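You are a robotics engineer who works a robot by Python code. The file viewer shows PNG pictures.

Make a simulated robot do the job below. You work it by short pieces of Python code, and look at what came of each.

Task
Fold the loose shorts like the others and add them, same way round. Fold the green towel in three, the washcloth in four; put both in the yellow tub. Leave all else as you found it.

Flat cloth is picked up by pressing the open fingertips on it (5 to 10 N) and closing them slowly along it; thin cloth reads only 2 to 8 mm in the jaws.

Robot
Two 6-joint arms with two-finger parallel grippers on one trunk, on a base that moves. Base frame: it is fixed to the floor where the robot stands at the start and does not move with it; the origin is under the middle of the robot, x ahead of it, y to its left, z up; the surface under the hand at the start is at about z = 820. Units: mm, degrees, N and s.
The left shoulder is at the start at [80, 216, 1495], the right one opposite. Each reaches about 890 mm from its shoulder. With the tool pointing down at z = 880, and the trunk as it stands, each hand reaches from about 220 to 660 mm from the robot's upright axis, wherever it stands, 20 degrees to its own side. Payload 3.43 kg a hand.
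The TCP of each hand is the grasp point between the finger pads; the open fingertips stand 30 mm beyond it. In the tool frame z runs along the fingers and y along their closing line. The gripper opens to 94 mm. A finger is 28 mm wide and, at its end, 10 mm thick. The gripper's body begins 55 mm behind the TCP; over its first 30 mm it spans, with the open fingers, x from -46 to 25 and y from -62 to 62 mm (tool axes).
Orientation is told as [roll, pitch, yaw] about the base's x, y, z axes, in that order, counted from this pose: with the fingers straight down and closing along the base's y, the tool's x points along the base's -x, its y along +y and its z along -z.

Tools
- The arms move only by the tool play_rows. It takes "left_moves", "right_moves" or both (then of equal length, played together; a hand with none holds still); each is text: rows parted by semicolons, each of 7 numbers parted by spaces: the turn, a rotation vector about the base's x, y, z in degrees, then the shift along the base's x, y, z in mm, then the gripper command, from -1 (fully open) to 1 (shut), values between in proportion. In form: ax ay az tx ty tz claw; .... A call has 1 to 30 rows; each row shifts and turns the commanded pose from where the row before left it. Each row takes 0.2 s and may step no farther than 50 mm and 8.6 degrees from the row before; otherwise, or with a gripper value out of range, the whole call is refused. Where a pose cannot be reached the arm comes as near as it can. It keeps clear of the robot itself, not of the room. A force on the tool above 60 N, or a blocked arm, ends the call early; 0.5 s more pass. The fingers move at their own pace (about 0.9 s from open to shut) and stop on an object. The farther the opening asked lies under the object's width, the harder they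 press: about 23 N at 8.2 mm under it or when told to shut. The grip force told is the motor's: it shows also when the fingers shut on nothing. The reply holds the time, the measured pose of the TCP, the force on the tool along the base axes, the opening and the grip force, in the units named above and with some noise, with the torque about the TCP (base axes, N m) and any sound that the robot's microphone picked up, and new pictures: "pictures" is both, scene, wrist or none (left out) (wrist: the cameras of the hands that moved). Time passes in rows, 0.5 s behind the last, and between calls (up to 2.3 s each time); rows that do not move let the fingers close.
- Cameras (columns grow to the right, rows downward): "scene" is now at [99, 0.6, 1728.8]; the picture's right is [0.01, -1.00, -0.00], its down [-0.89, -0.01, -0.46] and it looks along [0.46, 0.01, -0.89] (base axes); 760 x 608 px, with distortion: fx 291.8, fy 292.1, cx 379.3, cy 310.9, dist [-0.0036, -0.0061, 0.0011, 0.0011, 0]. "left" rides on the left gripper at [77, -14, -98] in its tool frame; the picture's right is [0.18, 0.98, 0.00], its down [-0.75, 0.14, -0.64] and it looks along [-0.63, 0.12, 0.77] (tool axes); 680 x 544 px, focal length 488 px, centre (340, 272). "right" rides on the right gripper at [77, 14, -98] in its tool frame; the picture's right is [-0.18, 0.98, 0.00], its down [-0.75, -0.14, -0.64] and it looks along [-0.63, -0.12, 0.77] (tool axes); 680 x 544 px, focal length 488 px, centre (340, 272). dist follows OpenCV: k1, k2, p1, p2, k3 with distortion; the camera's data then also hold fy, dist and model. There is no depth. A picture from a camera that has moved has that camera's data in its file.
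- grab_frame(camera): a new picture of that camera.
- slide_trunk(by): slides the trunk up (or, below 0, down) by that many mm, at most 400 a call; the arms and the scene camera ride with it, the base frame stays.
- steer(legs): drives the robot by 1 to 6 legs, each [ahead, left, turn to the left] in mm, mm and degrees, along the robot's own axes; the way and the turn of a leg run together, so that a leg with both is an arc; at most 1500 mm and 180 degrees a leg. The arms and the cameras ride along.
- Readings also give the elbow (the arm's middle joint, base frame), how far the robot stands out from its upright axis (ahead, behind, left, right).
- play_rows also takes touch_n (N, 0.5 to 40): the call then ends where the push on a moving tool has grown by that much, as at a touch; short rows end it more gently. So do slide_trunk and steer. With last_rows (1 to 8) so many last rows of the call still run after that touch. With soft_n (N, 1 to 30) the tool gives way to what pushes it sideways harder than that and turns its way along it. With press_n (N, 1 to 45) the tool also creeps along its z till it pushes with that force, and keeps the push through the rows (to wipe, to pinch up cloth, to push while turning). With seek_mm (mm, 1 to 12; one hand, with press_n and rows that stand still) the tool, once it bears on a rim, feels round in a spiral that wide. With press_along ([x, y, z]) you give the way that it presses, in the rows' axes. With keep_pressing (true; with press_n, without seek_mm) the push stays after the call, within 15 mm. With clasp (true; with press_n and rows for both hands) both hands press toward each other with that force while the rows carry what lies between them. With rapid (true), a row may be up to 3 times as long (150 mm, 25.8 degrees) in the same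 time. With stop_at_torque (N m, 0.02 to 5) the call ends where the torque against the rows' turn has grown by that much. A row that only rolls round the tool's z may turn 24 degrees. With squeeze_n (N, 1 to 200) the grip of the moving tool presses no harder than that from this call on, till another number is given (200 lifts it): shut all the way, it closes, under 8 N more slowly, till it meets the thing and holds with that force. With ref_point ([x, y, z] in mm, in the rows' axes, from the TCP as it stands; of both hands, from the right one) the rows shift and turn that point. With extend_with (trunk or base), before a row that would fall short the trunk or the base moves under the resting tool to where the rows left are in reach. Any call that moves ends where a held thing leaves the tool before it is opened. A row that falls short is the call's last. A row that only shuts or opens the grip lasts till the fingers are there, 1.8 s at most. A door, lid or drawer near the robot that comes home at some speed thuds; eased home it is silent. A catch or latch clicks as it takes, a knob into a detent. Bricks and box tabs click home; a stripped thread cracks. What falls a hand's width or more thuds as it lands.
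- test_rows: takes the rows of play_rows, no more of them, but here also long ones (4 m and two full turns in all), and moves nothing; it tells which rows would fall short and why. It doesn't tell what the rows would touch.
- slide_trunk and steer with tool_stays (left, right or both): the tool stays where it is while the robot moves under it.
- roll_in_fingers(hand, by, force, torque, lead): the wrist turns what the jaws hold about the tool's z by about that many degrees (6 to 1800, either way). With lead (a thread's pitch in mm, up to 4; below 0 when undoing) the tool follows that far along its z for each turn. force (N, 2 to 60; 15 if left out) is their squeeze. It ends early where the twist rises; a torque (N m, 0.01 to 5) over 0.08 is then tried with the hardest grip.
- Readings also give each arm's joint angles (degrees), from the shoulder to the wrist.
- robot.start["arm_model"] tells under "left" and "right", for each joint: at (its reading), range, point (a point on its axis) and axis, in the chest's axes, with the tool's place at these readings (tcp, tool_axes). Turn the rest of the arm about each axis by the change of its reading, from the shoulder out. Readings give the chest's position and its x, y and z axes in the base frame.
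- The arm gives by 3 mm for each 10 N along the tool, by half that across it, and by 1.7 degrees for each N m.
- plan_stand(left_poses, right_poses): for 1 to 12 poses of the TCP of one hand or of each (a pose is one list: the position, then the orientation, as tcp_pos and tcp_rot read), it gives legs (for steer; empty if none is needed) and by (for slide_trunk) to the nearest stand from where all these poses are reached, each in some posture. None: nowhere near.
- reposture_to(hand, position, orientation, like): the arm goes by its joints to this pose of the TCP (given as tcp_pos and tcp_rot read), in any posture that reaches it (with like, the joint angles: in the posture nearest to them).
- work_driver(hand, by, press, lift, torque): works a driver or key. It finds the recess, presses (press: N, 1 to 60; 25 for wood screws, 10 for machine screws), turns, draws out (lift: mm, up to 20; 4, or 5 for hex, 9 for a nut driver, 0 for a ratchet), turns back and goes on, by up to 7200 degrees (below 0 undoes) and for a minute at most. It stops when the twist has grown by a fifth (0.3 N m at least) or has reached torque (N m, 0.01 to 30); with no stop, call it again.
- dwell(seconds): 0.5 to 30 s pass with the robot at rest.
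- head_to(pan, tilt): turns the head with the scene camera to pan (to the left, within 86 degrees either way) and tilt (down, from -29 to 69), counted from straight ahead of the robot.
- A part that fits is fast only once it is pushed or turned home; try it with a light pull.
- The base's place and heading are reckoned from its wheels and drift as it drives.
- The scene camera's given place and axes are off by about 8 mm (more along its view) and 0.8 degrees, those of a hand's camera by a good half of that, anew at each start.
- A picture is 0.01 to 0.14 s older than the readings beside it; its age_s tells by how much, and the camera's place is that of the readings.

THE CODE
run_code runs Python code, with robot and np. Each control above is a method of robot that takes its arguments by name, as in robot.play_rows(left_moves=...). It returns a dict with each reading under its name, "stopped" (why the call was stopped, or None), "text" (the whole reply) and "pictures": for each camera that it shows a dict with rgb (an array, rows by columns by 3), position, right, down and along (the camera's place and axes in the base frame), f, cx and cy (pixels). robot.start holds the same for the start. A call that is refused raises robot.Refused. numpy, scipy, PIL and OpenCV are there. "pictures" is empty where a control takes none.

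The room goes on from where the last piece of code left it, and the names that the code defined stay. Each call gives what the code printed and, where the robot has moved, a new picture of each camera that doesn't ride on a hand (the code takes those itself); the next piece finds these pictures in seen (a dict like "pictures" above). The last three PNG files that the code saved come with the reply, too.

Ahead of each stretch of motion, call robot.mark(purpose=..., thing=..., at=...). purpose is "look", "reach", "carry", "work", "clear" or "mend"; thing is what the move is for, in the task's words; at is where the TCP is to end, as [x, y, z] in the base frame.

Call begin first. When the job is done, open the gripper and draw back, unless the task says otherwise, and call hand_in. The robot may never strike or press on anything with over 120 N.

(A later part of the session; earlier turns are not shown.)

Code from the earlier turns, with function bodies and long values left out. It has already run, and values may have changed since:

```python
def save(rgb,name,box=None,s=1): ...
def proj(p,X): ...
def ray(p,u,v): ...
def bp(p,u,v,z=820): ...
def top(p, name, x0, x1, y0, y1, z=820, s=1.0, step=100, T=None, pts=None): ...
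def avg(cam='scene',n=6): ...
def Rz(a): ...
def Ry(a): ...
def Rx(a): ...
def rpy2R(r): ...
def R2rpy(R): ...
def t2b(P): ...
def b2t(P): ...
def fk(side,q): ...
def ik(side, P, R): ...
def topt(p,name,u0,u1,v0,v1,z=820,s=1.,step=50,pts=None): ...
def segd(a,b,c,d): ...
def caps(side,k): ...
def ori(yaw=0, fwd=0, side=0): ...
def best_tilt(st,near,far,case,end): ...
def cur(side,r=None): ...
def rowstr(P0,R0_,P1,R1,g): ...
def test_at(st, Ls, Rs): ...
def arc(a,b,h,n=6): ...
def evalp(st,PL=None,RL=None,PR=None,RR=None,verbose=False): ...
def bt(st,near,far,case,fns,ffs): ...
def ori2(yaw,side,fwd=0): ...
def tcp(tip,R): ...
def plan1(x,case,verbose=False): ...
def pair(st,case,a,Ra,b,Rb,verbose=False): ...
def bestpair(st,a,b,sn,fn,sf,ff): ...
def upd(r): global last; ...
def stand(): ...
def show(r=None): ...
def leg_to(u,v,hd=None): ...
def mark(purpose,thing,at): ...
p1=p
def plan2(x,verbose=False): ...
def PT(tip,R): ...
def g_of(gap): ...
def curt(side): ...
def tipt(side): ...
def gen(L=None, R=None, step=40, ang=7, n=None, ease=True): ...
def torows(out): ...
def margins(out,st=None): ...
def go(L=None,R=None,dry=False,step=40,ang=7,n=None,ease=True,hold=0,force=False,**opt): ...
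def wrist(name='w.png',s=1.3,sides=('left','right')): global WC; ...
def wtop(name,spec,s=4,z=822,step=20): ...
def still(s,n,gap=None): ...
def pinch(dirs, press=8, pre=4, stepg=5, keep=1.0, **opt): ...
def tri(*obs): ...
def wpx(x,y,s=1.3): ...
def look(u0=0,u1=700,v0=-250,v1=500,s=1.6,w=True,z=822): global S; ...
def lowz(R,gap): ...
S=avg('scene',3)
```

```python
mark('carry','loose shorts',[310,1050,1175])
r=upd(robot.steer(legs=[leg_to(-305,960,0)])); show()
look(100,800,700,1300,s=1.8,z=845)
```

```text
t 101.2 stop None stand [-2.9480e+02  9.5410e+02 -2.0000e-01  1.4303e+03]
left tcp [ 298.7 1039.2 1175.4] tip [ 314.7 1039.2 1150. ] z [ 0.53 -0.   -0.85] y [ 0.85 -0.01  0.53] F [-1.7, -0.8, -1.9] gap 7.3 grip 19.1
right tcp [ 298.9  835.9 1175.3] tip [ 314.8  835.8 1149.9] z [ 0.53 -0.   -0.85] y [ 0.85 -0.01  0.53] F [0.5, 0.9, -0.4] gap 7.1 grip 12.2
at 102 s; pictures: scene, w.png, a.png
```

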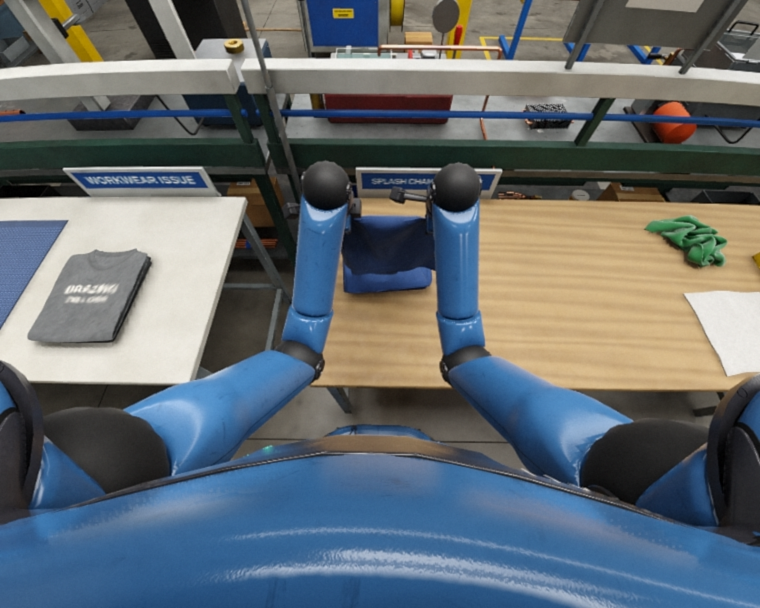

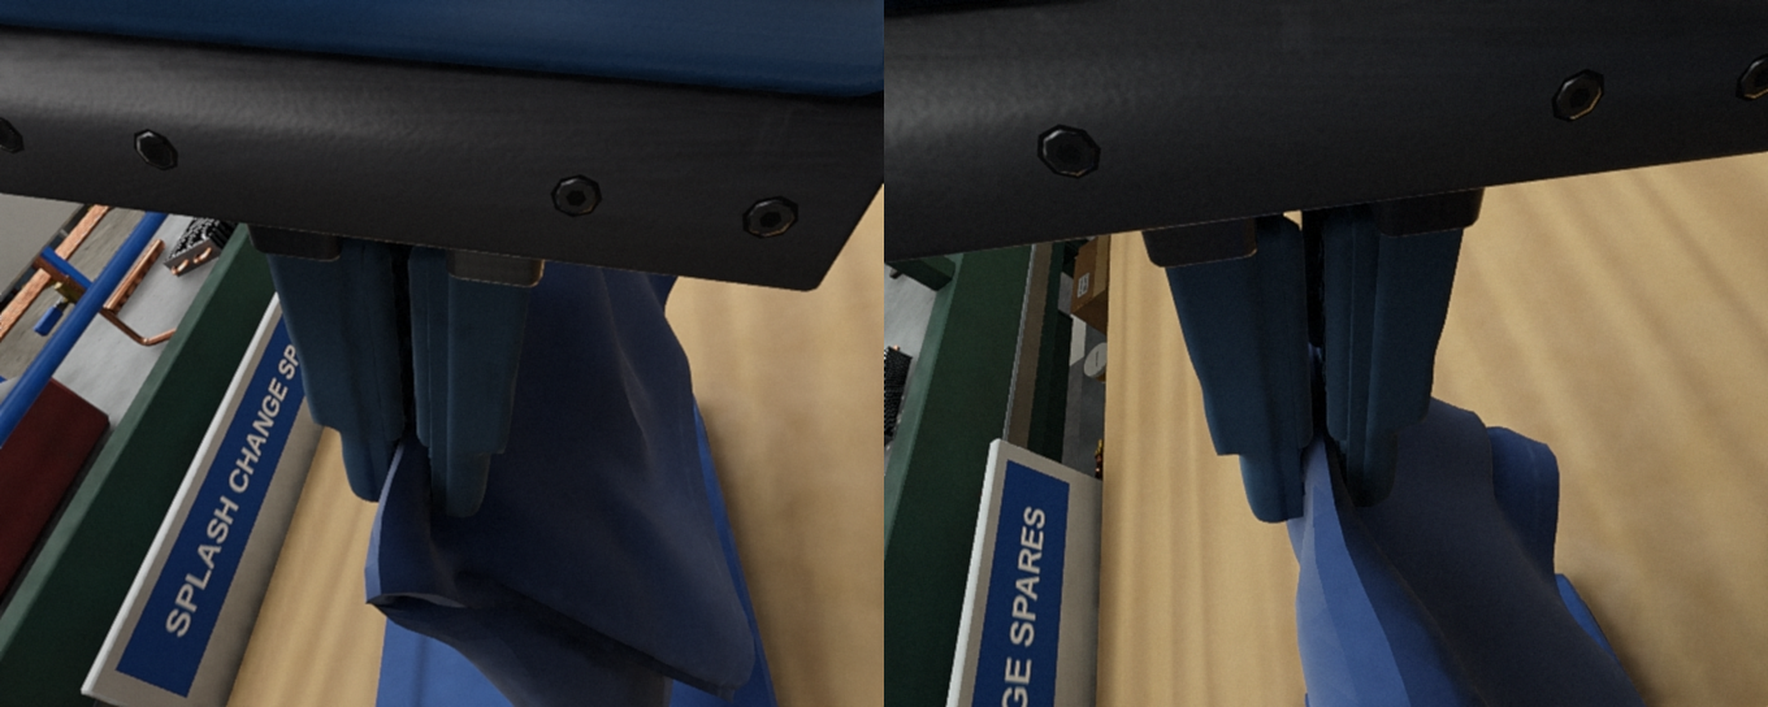

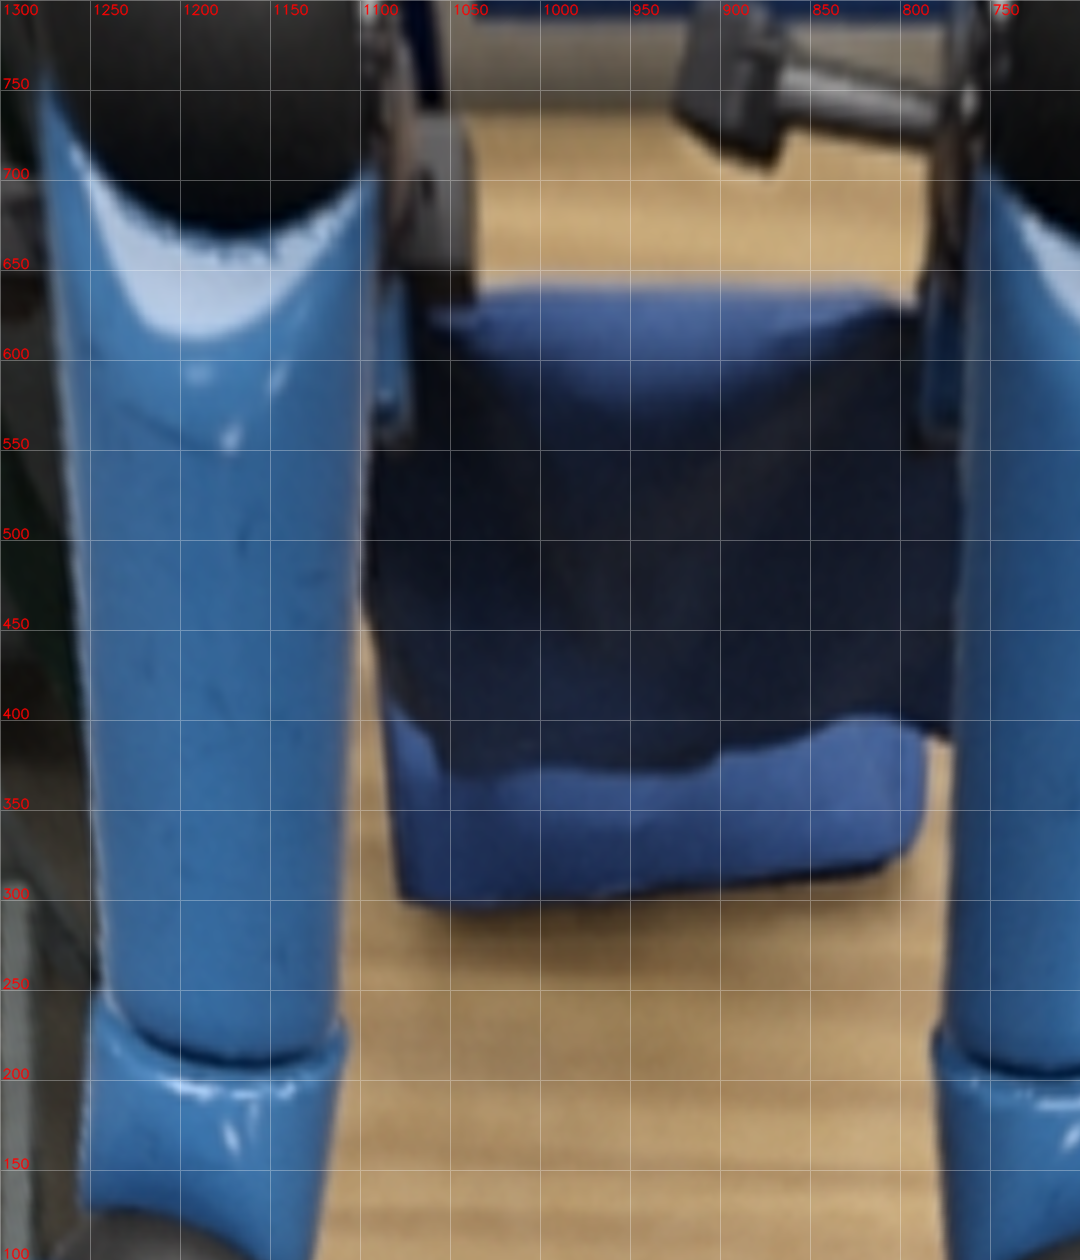

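```python
for z in (985,965,945):
    print(z,'hem inner',b2t(bp(*wpx(717,700),z)).round(),b2t(bp(*wpx(752,660),z)).round(),'hem outer',b2t(bp(*wpx(1555,450),z)).round(),'waist L',b2t(bp(*wpx(668,690),z-60)).round())
save(S['rgb'],'b.png',(320,190,470,310),9)
for z in (965,): print(b2t(bp(S,345,262,z)).round(),b2t(bp(S,400,272,z)).round(),b2t(bp(S,436,270,z)).round())
for z in (905,): print(b2t(bp(S,355,274,z)).round(),b2t(bp(S,390,274,z)).round())
```

```text
985 hem inner [ 296. 1049.  985.] [ 282. 1035.  985.] hem outer [281. 785. 985.] waist L [ 331. 1030.  925.]
965 hem inner [ 300. 1044.  965.] [ 286. 1029.  965.] hem outer [283. 776. 965.] waist L [ 337. 1025.  905.]
945 hem inner [ 305. 1039.  945.] [ 289. 1023.  945.] hem outer [285. 766. 945.] waist L [ 343. 1019.  885.]
[ 329. 1063.  965.] [294. 901. 965.] [302. 796. 965.]
[ 328. 1038.  905.] [329. 928. 905.]
at 102 s; pictures: b.png
```

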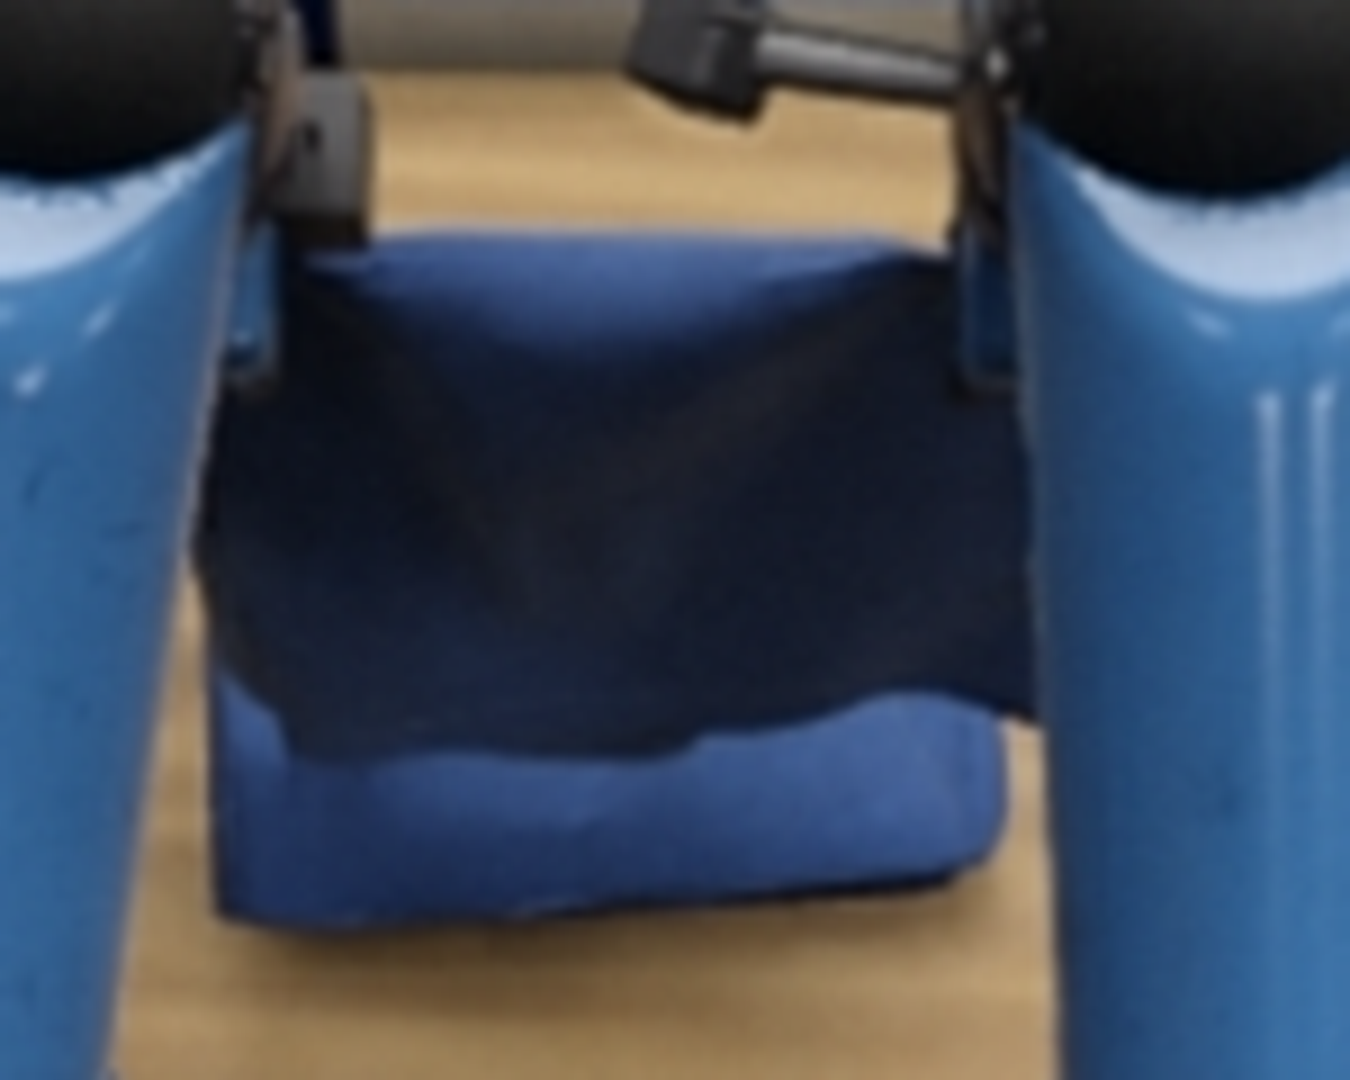

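```python
def O5(f,a=5): return Rz(a)@ori2(-90,0,f)
def two(u,z,f,g=0): 
    v=1042+(u-325)*.0875
    return ([u,v,z],O5(f),g),([u+17,v-202.5,z],O5(f),g)
def both(ws,**k): return go(L=[w[0] for w in ws],R=[w[1] for w in ws],**k)
mark('carry','loose shorts',[300,1042,877])
r=both([two(470,1148,42),two(592,1118,50)],step=28)
if r: r=both([two(588,1090,50),two(545,1033,51),two(470,972,53)],step=16)
look(100,800,700,1300,s=1.8,z=845)
```

```text
rows 13 margins [5, 7, 9, 9, 9, 9, 9, 9, 9, 9, 9, 9, 9, 4]
t 106.0 stop None stand [-2.9490e+02  9.5440e+02 -2.0000e-01  1.4303e+03]
left tcp [ 568.8 1064.5 1137.1] tip [ 591.7 1066.4 1117.8] z [ 0.76  0.06 -0.64] y [0.64 0.06 0.77] F [-1.4, -2.3, -1.3] gap 7.1 grip 18.7
right tcp [ 585.3  861.4 1137.2] tip [ 608.2  863.4 1117.9] z [ 0.76  0.07 -0.64] y [0.64 0.06 0.77] F [-1.3, 0.1, -2.1] gap 7.1 grip 12.3
left joints allow a turn about the tool's z of: [100.0, -240.0]
right joints allow a turn about the tool's z of: [70.0, -270.0]
rows 15 margins [4, 3, 2, 2, 3, 5, 8, 9, 9, 9, 9, 9, 9, 9, 9, 9]
t 110.3 stop None stand [-2.9490e+02  9.5440e+02 -2.0000e-01  1.4303e+03]
left tcp [ 445.8 1052.4  990.5] tip [ 469.7 1054.6  972.4] z [ 0.8   0.07 -0.6 ] y [0.6  0.05 0.8 ] F [0.4, -1.4, 0.7] gap 7.1 grip 18.7
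right tcp [462.7 850.3 990.8] tip [486.6 852.4 972.8] z [ 0.8   0.07 -0.6 ] y [0.6  0.05 0.8 ] F [-1.8, -1.4, -0.1] gap 6.9 grip 11.8
left joints allow a turn about the tool's z of: [110.0, -230.0]
right joints allow a turn about the tool's z of: [70.0, -270.0]
at 110 s; pictures: scene, w.png, a.png
```

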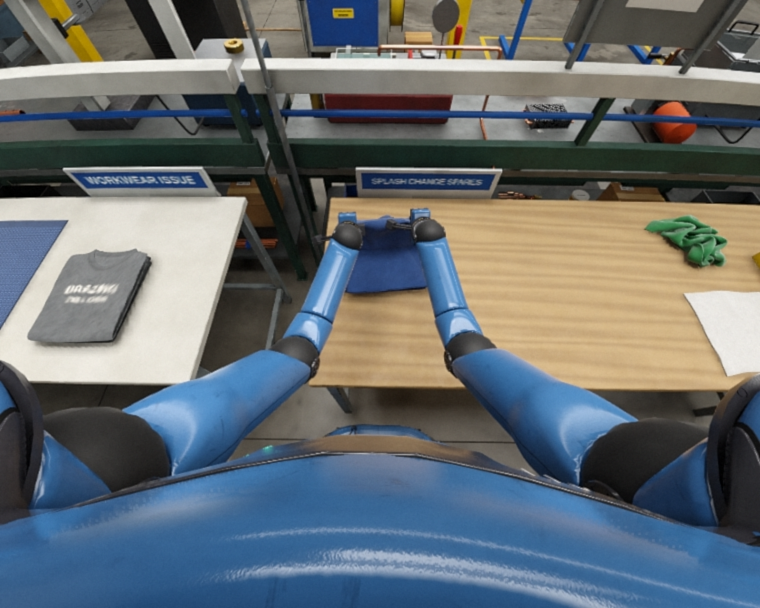

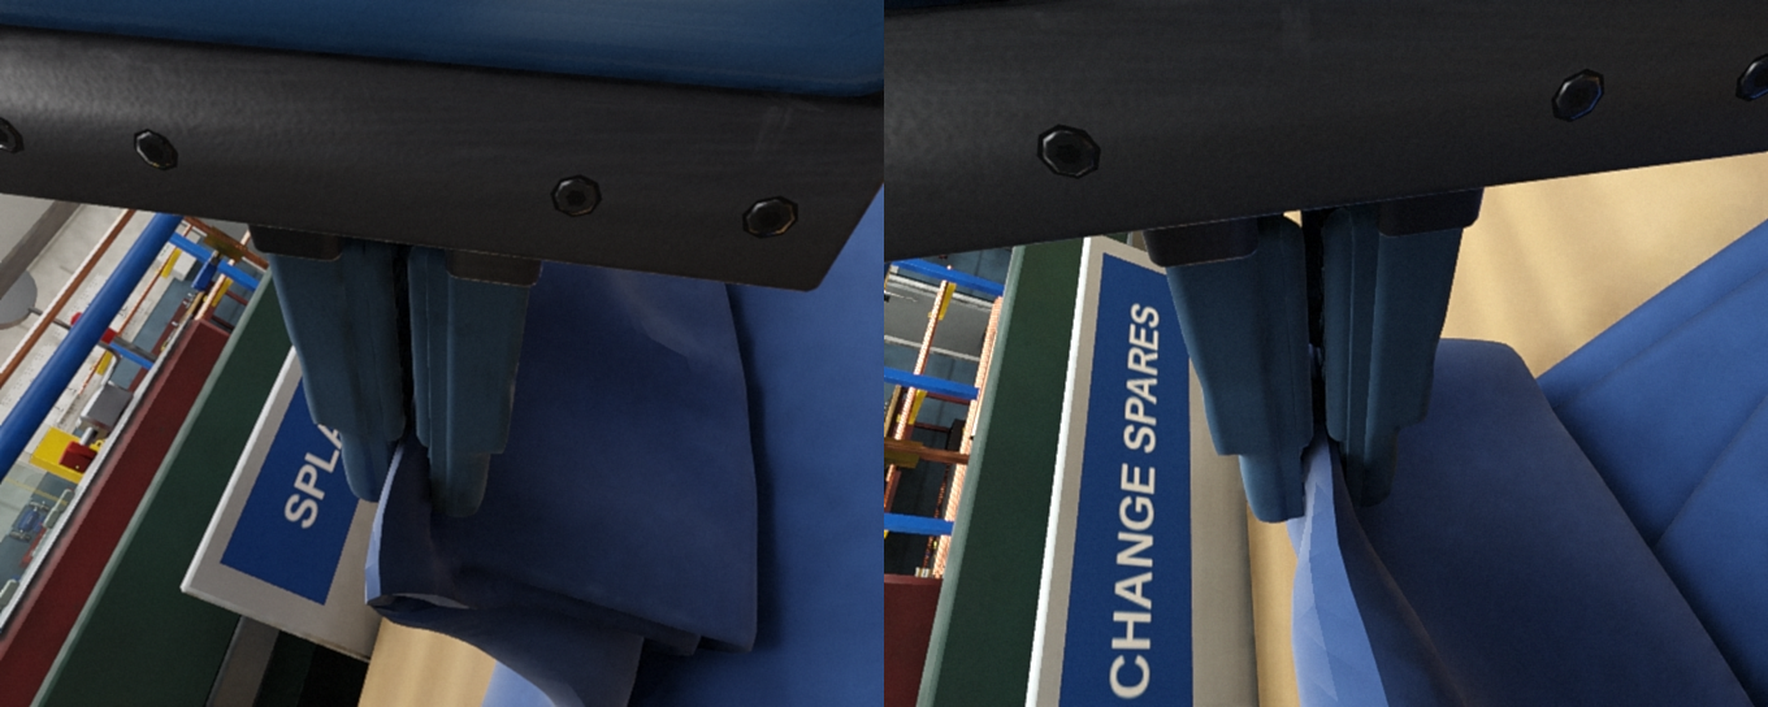

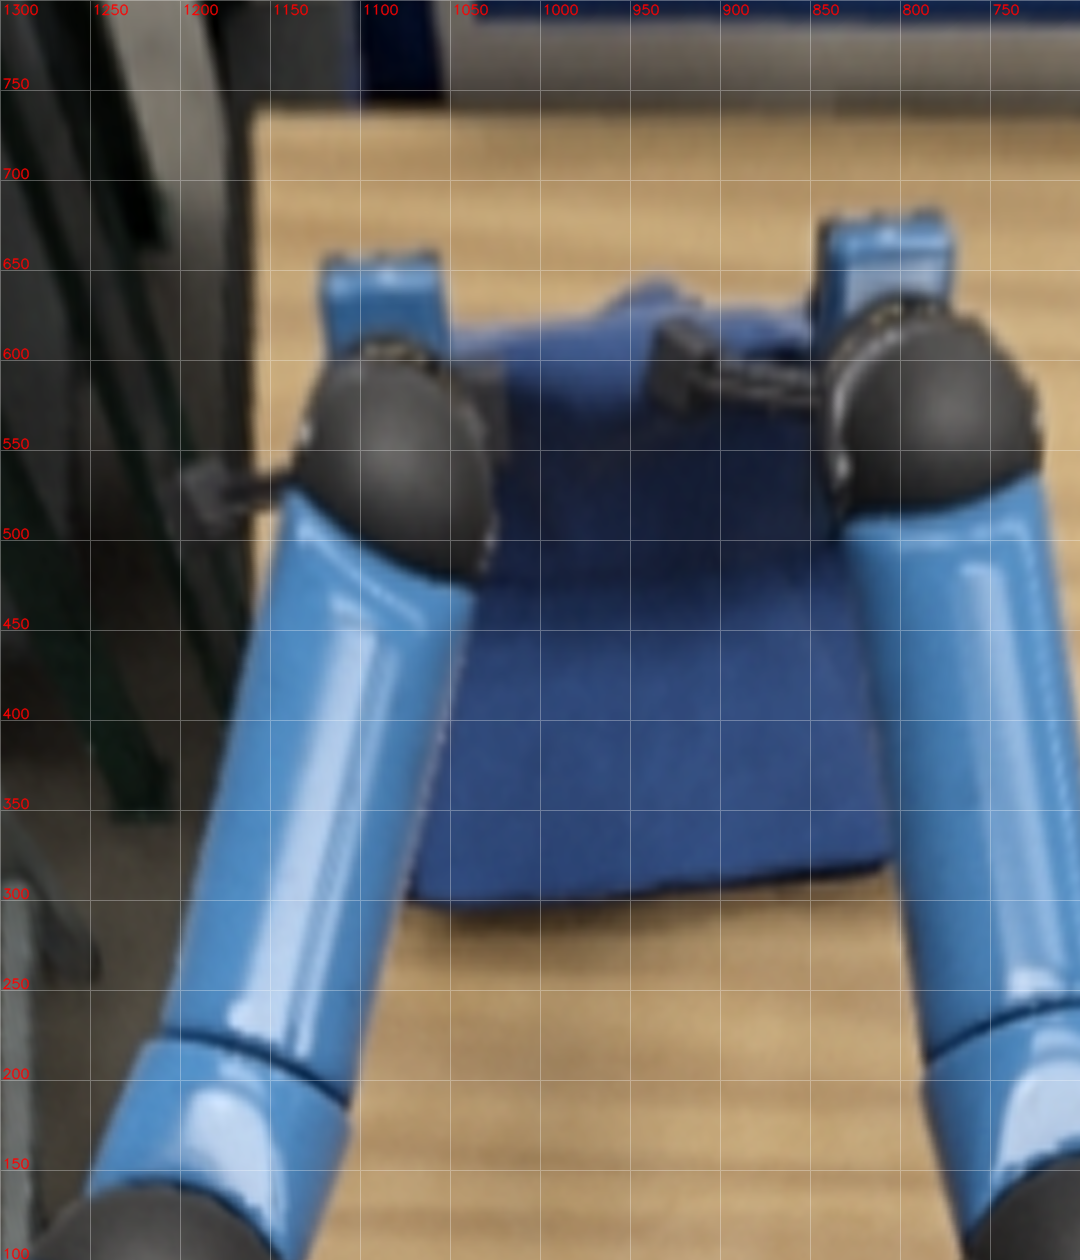

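```python
r=both([two(398,912,57),two(330,868,61)],step=16)
look(100,800,700,1300,s=1.8,z=855)
```

```text
rows 13 margins [9, 9, 9, 9, 9, 9, 9, 9, 9, 9, 9, 9, 9, 9]
t 113.6 stop None stand [-2.9490e+02  9.5440e+02 -2.0000e-01  1.4303e+03]
left tcp [ 303.8 1040.9  882. ] tip [ 330.  1043.1  867.6] z [ 0.87  0.07 -0.48] y [0.48 0.04 0.88] F [2.3, -2.1, 1.7] gap 7.1 grip 19.0
right tcp [321.3 838.  883.4] tip [347.5 840.3 868.9] z [ 0.87  0.07 -0.48] y [0.48 0.05 0.87] F [-0.6, 0.6, -0.1] gap 7.1 grip 12.0
left joints allow a turn about the tool's z of: [140.0, -200.0]
right joints allow a turn about the tool's z of: [60.0, -280.0]
at 114 s; pictures: scene, w.png, a.png
```

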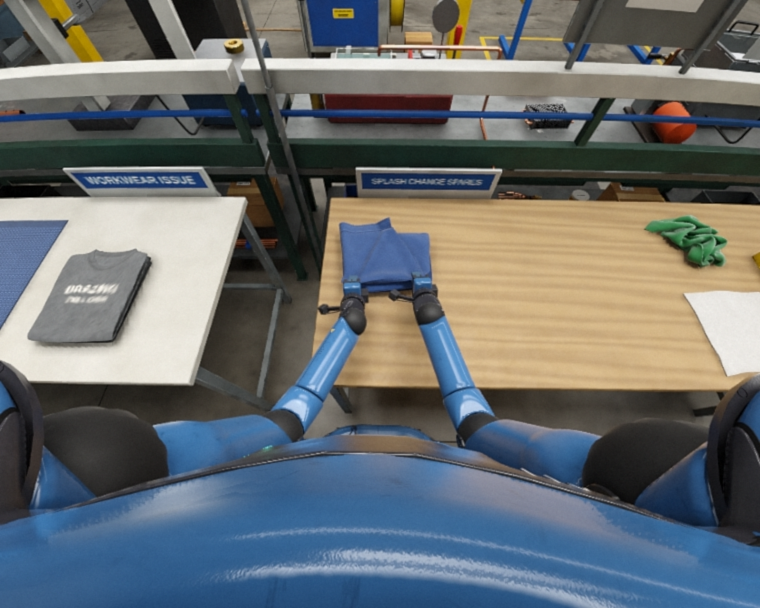

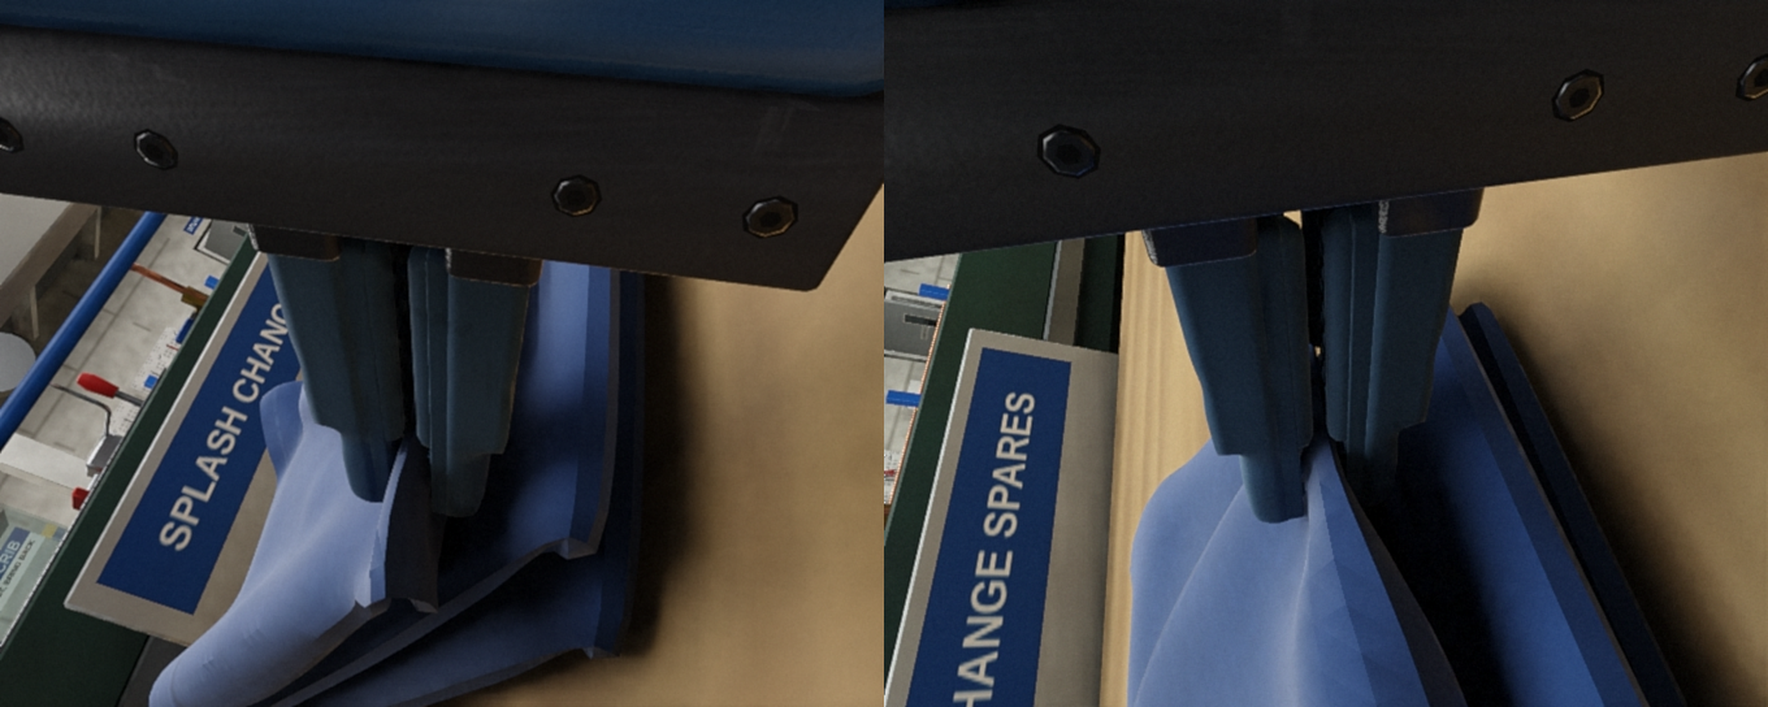

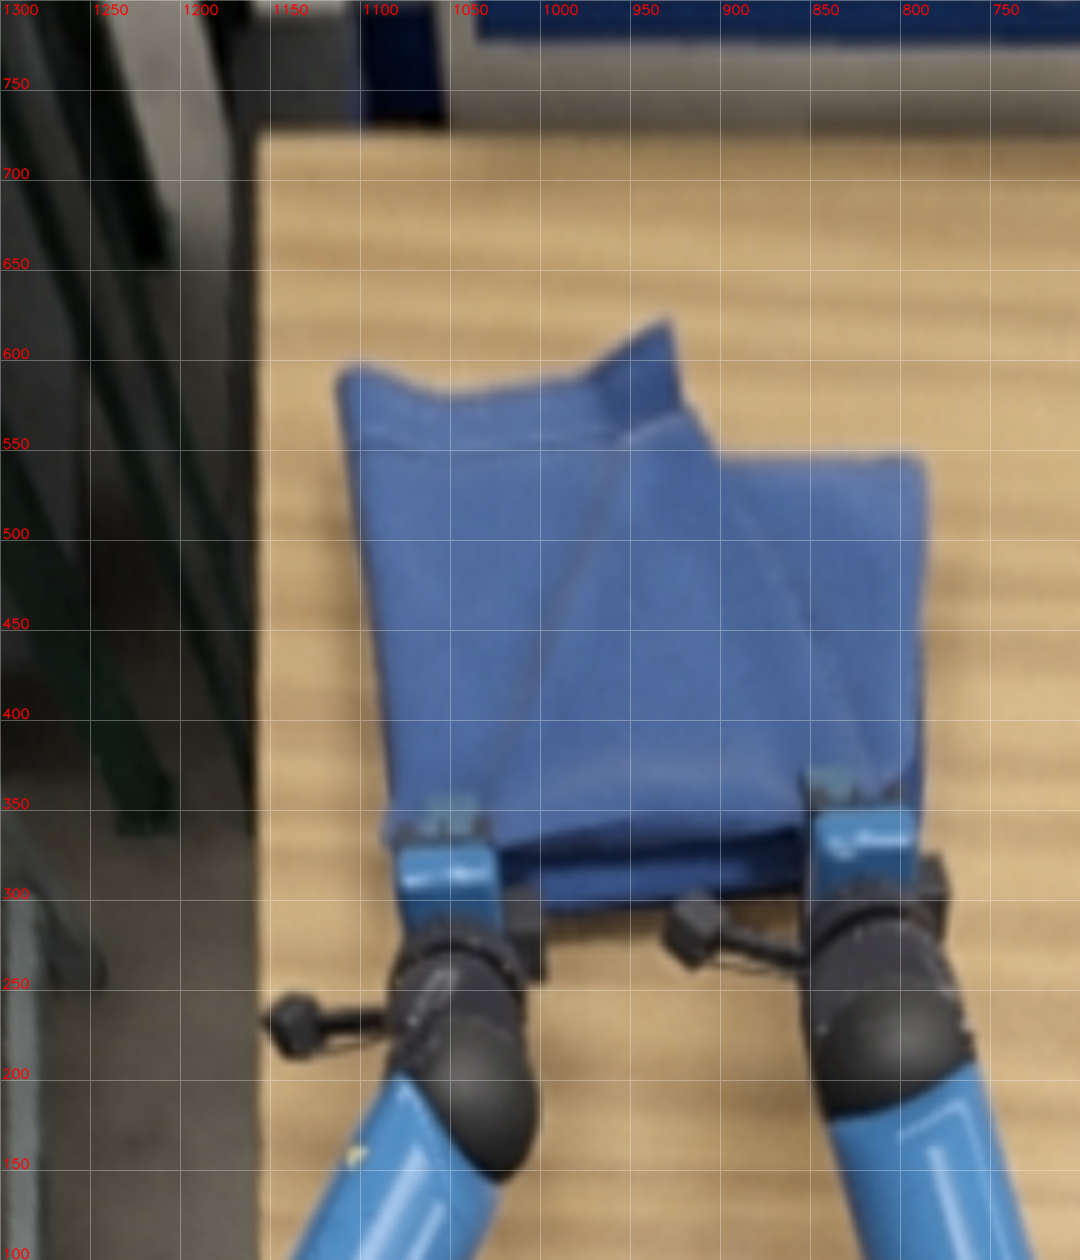

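```python
r=both([two(313,860,62)],step=7)
mark('clear','loose shorts',[215,1035,905])
r=both([two(314,863,62,16),two(312,866,62,24),two(275,874,62,28),two(240,895,55,28)],step=9,ease=False,n=13)
look(100,800,700,1300,s=1.8,z=855)
```

```text
rows 4 margins [9, 9, 9, 9, 9]
t 114.9 stop None stand [-2.9490e+02  9.5440e+02 -2.0000e-01  1.4304e+03]
left tcp [ 287.4 1038.3  877.4] tip [ 313.8 1040.7  863.4] z [ 0.88  0.08 -0.47] y [0.46 0.05 0.88] F [3.1, -2.7, 5.5] gap 7.1 grip 19.0
right tcp [303.9 835.9 874.8] tip [330.3 838.3 860.9] z [ 0.88  0.08 -0.46] y [0.46 0.04 0.89] F [2.6, -0.9, 1.6] gap 7.3 grip 12.9
left joints allow a turn about the tool's z of: [140.0, -190.0]
right joints allow a turn about the tool's z of: [50.0, -290.0]
rows 13 margins [9, 9, 9, 9, 9, 9, 9, 9, 9, 9, 9, 9, 9, 9]
t 118.7 stop None stand [-2.9490e+02  9.5440e+02 -2.0000e-01  1.4303e+03]
left tcp [ 215.8 1032.5  909.6] tip [ 240.1 1034.7  892.3] z [ 0.81  0.07 -0.58] y [0.58 0.05 0.82] F [0.8, -1.8, -0.8] gap 27.3 grip 0.0
right tcp [232.6 829.5 910.1] tip [257.1 831.7 892.8] z [ 0.81  0.07 -0.58] y [0.57 0.05 0.82] F [-1.1, -0.4, 0.4] gap 28.6 grip 0.0
left joints allow a turn about the tool's z of: [130.0, -210.0]
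right joints allow a turn about the tool's z of: [60.0, -280.0]
at 119 s; pictures: scene, w.png, a.png
```

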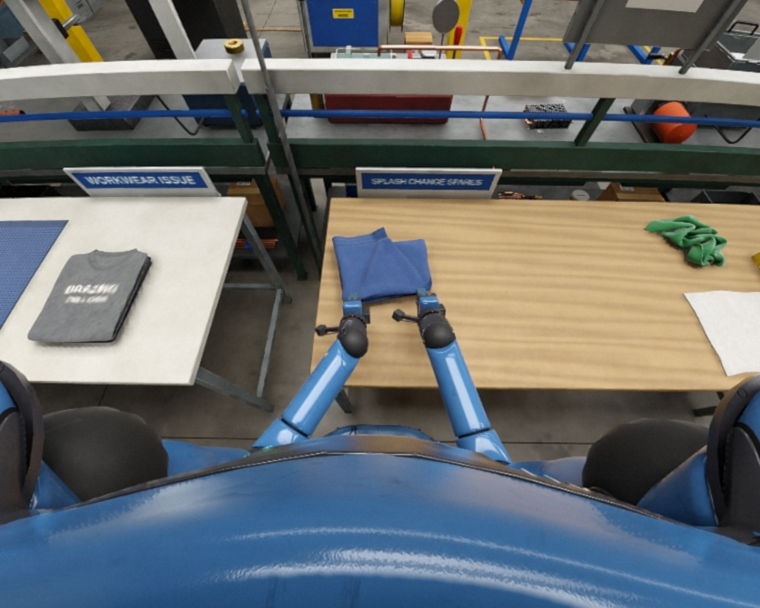

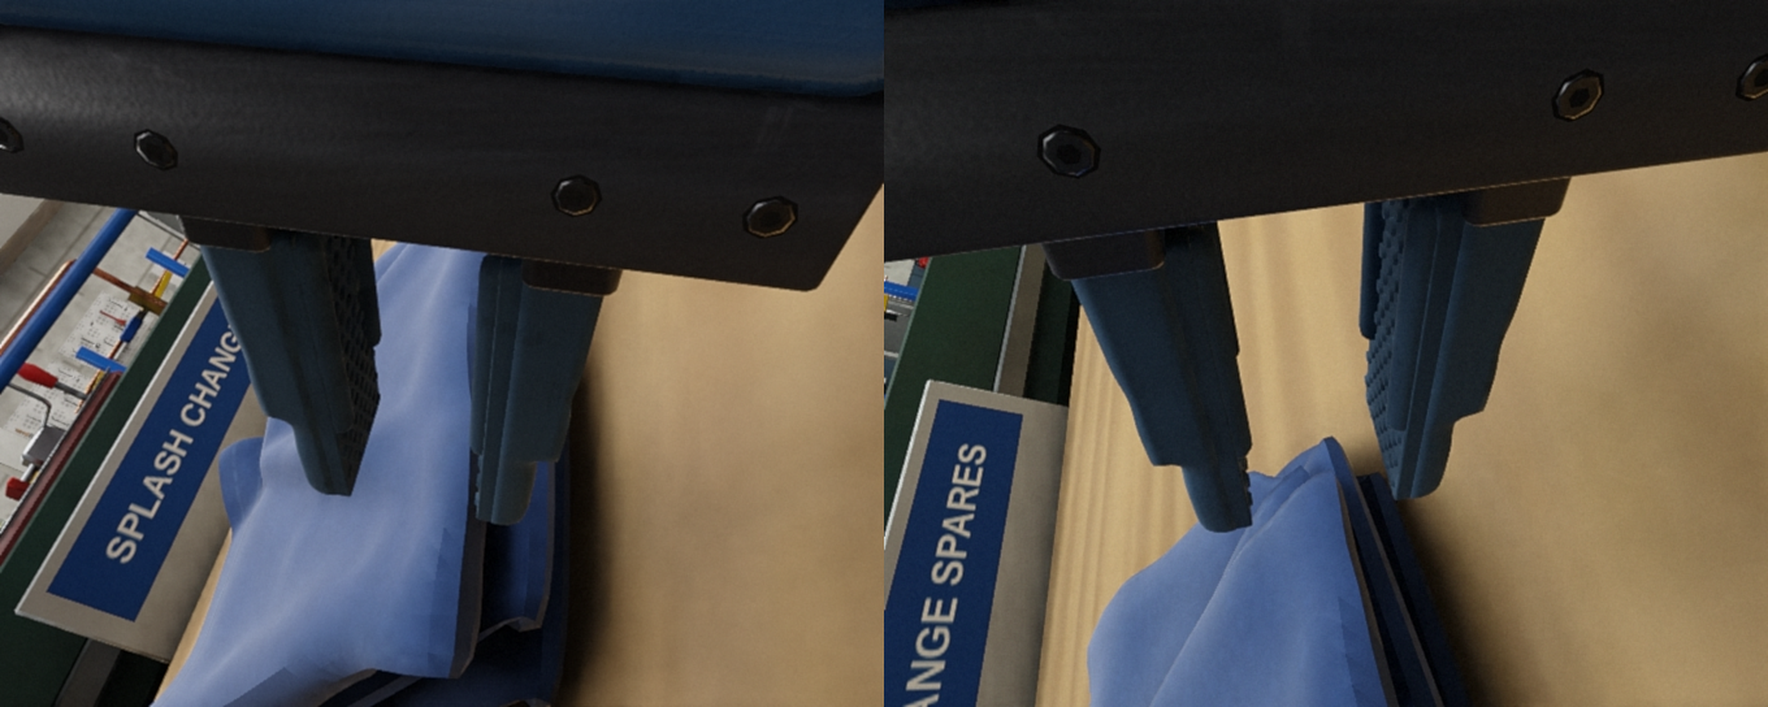

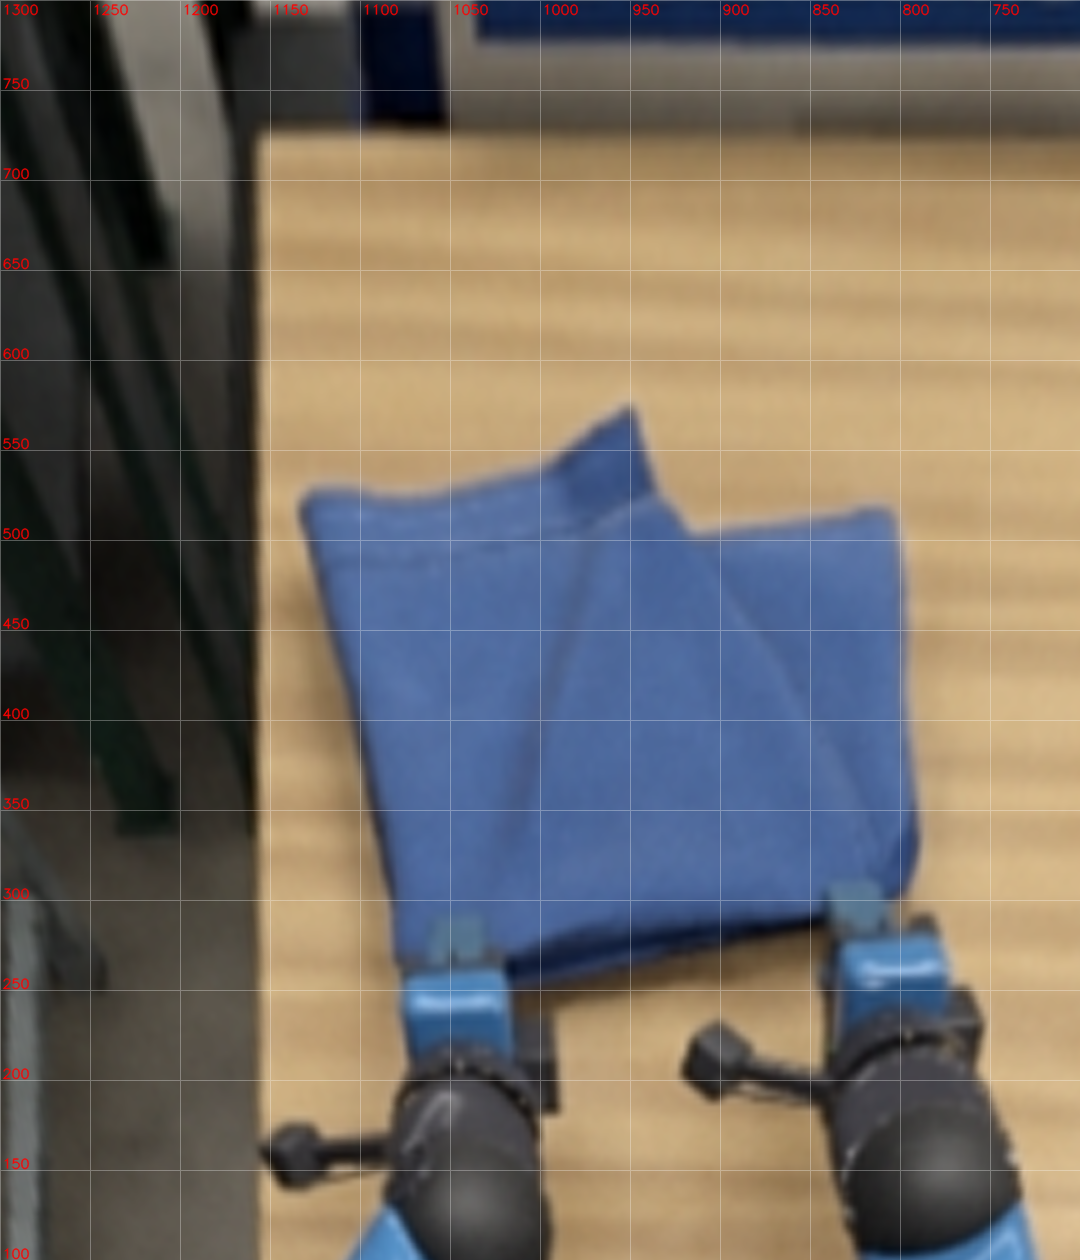

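```python
mark('mend','stack of folded shorts',[284,1020,856])
Ra=O5(20,8)
r=go(L=[([222,1026,860],O5(35,9),8),([232,1020,828],O5(20,10),0)],R=[([250,842,862],O5(35,9),8),([268,850,828],O5(20,10),0)],step=18,ang=6)
look(100,800,700,1300,s=1.8,z=840)
```

```text
rows 7 margins [9, 8, 8, 7, 6, 5, 4, 4]
t 120.7 stop None stand [-2.9500e+02  9.5440e+02 -2.0000e-01  1.4303e+03]
left tcp [ 221.2 1017.8  856.4] tip [ 231.3 1019.6  828.2] z [ 0.34  0.06 -0.94] y [0.93 0.16 0.34] F [0.1, -0.4, -0.7] gap 0.0 grip 16.2
right tcp [257.3 848.2 857.3] tip [267.3 849.9 829.1] z [ 0.33  0.05 -0.94] y [0.93 0.17 0.34] F [-0.3, -1.0, 1.3] gap 0.0 grip 18.3
left joints allow a turn about the tool's z of: [110.0, -220.0]
right joints allow a turn about the tool's z of: [70.0, -260.0]
at 121 s; pictures: scene, w.png, a.png
```

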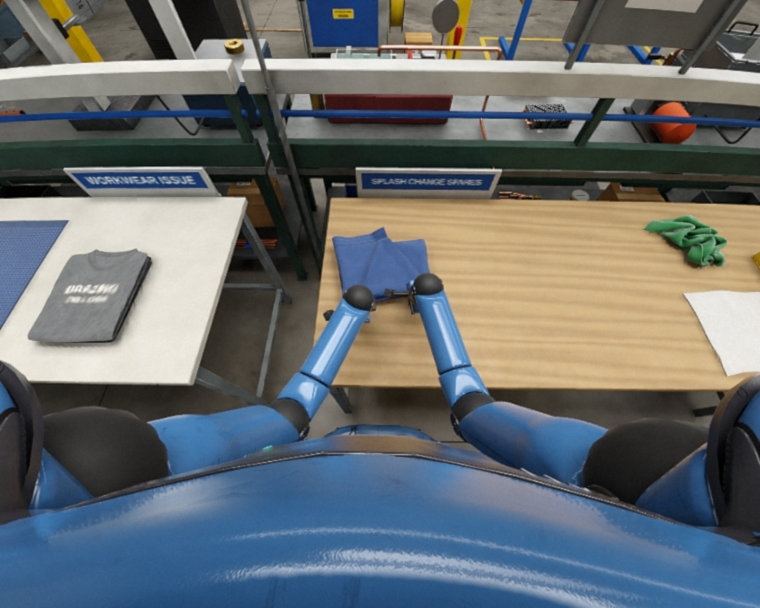

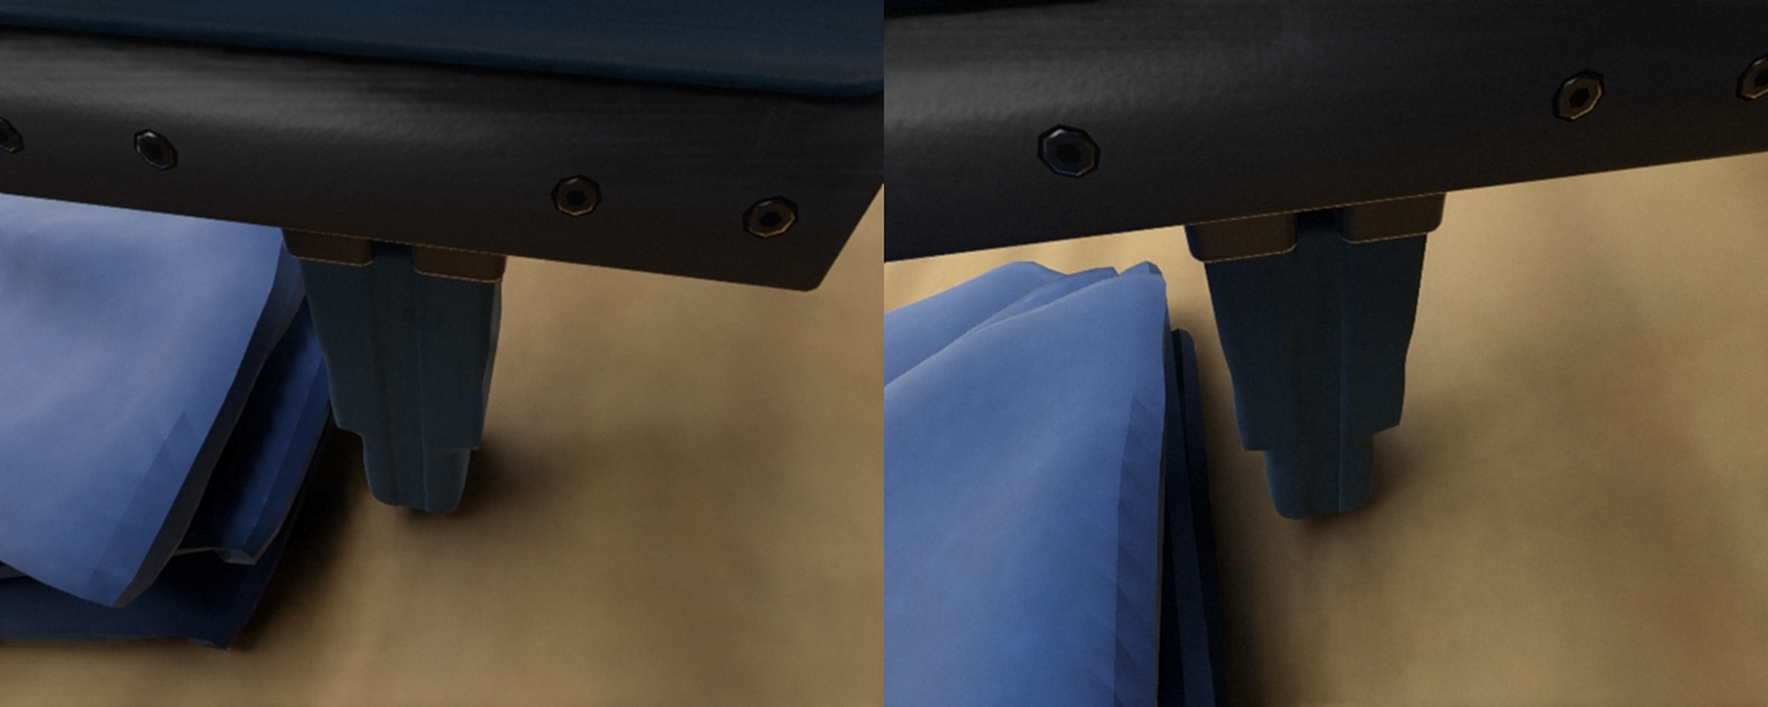

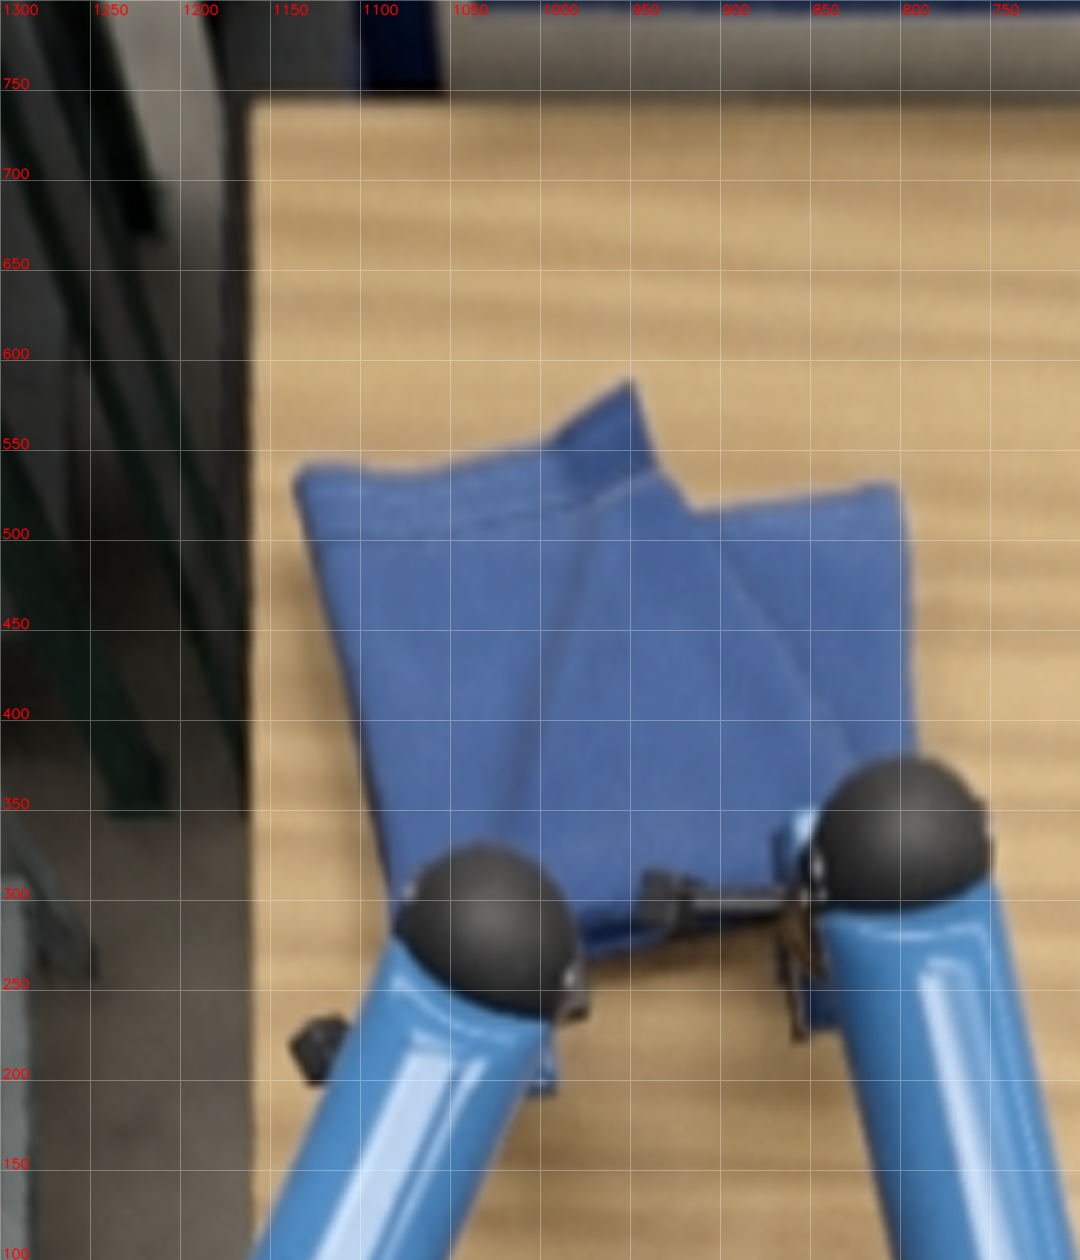

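```python
r=go(L=[([248,1020,828],O5(20,9),0),([294,1021,828],O5(20,5),0)],R=[([284,850,828],O5(20,9),0),([309,850,828],O5(20,5),0)],step=8)
mark('clear','stack of folded shorts',[262,1021,950])
r=go(L=[([282,1021,836],O5(20,5),0),([275,1021,930],O5(28,5),5)],R=[([297,850,836],O5(20,5),0),([292,845,930],O5(28,5),5)],step=25)
look(100,800,700,1300,s=1.8,z=845)
```

```text
rows 9 margins [4, 4, 4, 4, 4, 4, 4, 4, 4, 3]
t 123.0 stop None stand [-2.9490e+02  9.5440e+02 -2.0000e-01  1.4303e+03]
left tcp [ 283.6 1021.2  855.7] tip [ 293.8 1022.2  827.5] z [ 0.34  0.03 -0.94] y [0.94 0.09 0.34] F [-3.4, 1.6, -1.8] gap 0.0 grip 16.6
right tcp [299.3 849.2 855.6] tip [309.5 850.2 827.4] z [ 0.34  0.03 -0.94] y [0.94 0.08 0.34] F [-1.7, -0.8, 0.4] gap 0.0 grip 17.8
left joints allow a turn about the tool's z of: [110.0, -230.0]
right joints allow a turn about the tool's z of: [70.0, -270.0]
rows 5 margins [4, 3, 4, 4, 4, 4]
t 124.4 stop None stand [-2.9500e+02  9.5440e+02 -2.0000e-01  1.4303e+03]
left tcp [ 261.3 1018.9  956.8] tip [ 275.3 1020.1  930.3] z [ 0.47  0.04 -0.88] y [0.88 0.07 0.47] F [-1.1, -0.1, -1.7] gap 4.0 grip 0.1
right tcp [276.9 843.7 956.3] tip [291.  844.9 929.8] z [ 0.47  0.04 -0.88] y [0.88 0.07 0.47] F [-1.3, 1.2, 0.8] gap 4.0 grip 0.0
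left joints allow a turn about the tool's z of: [100.0, -230.0]
right joints allow a turn about the tool's z of: [70.0, -270.0]
at 124 s; pictures: scene, w.png, a.png
```

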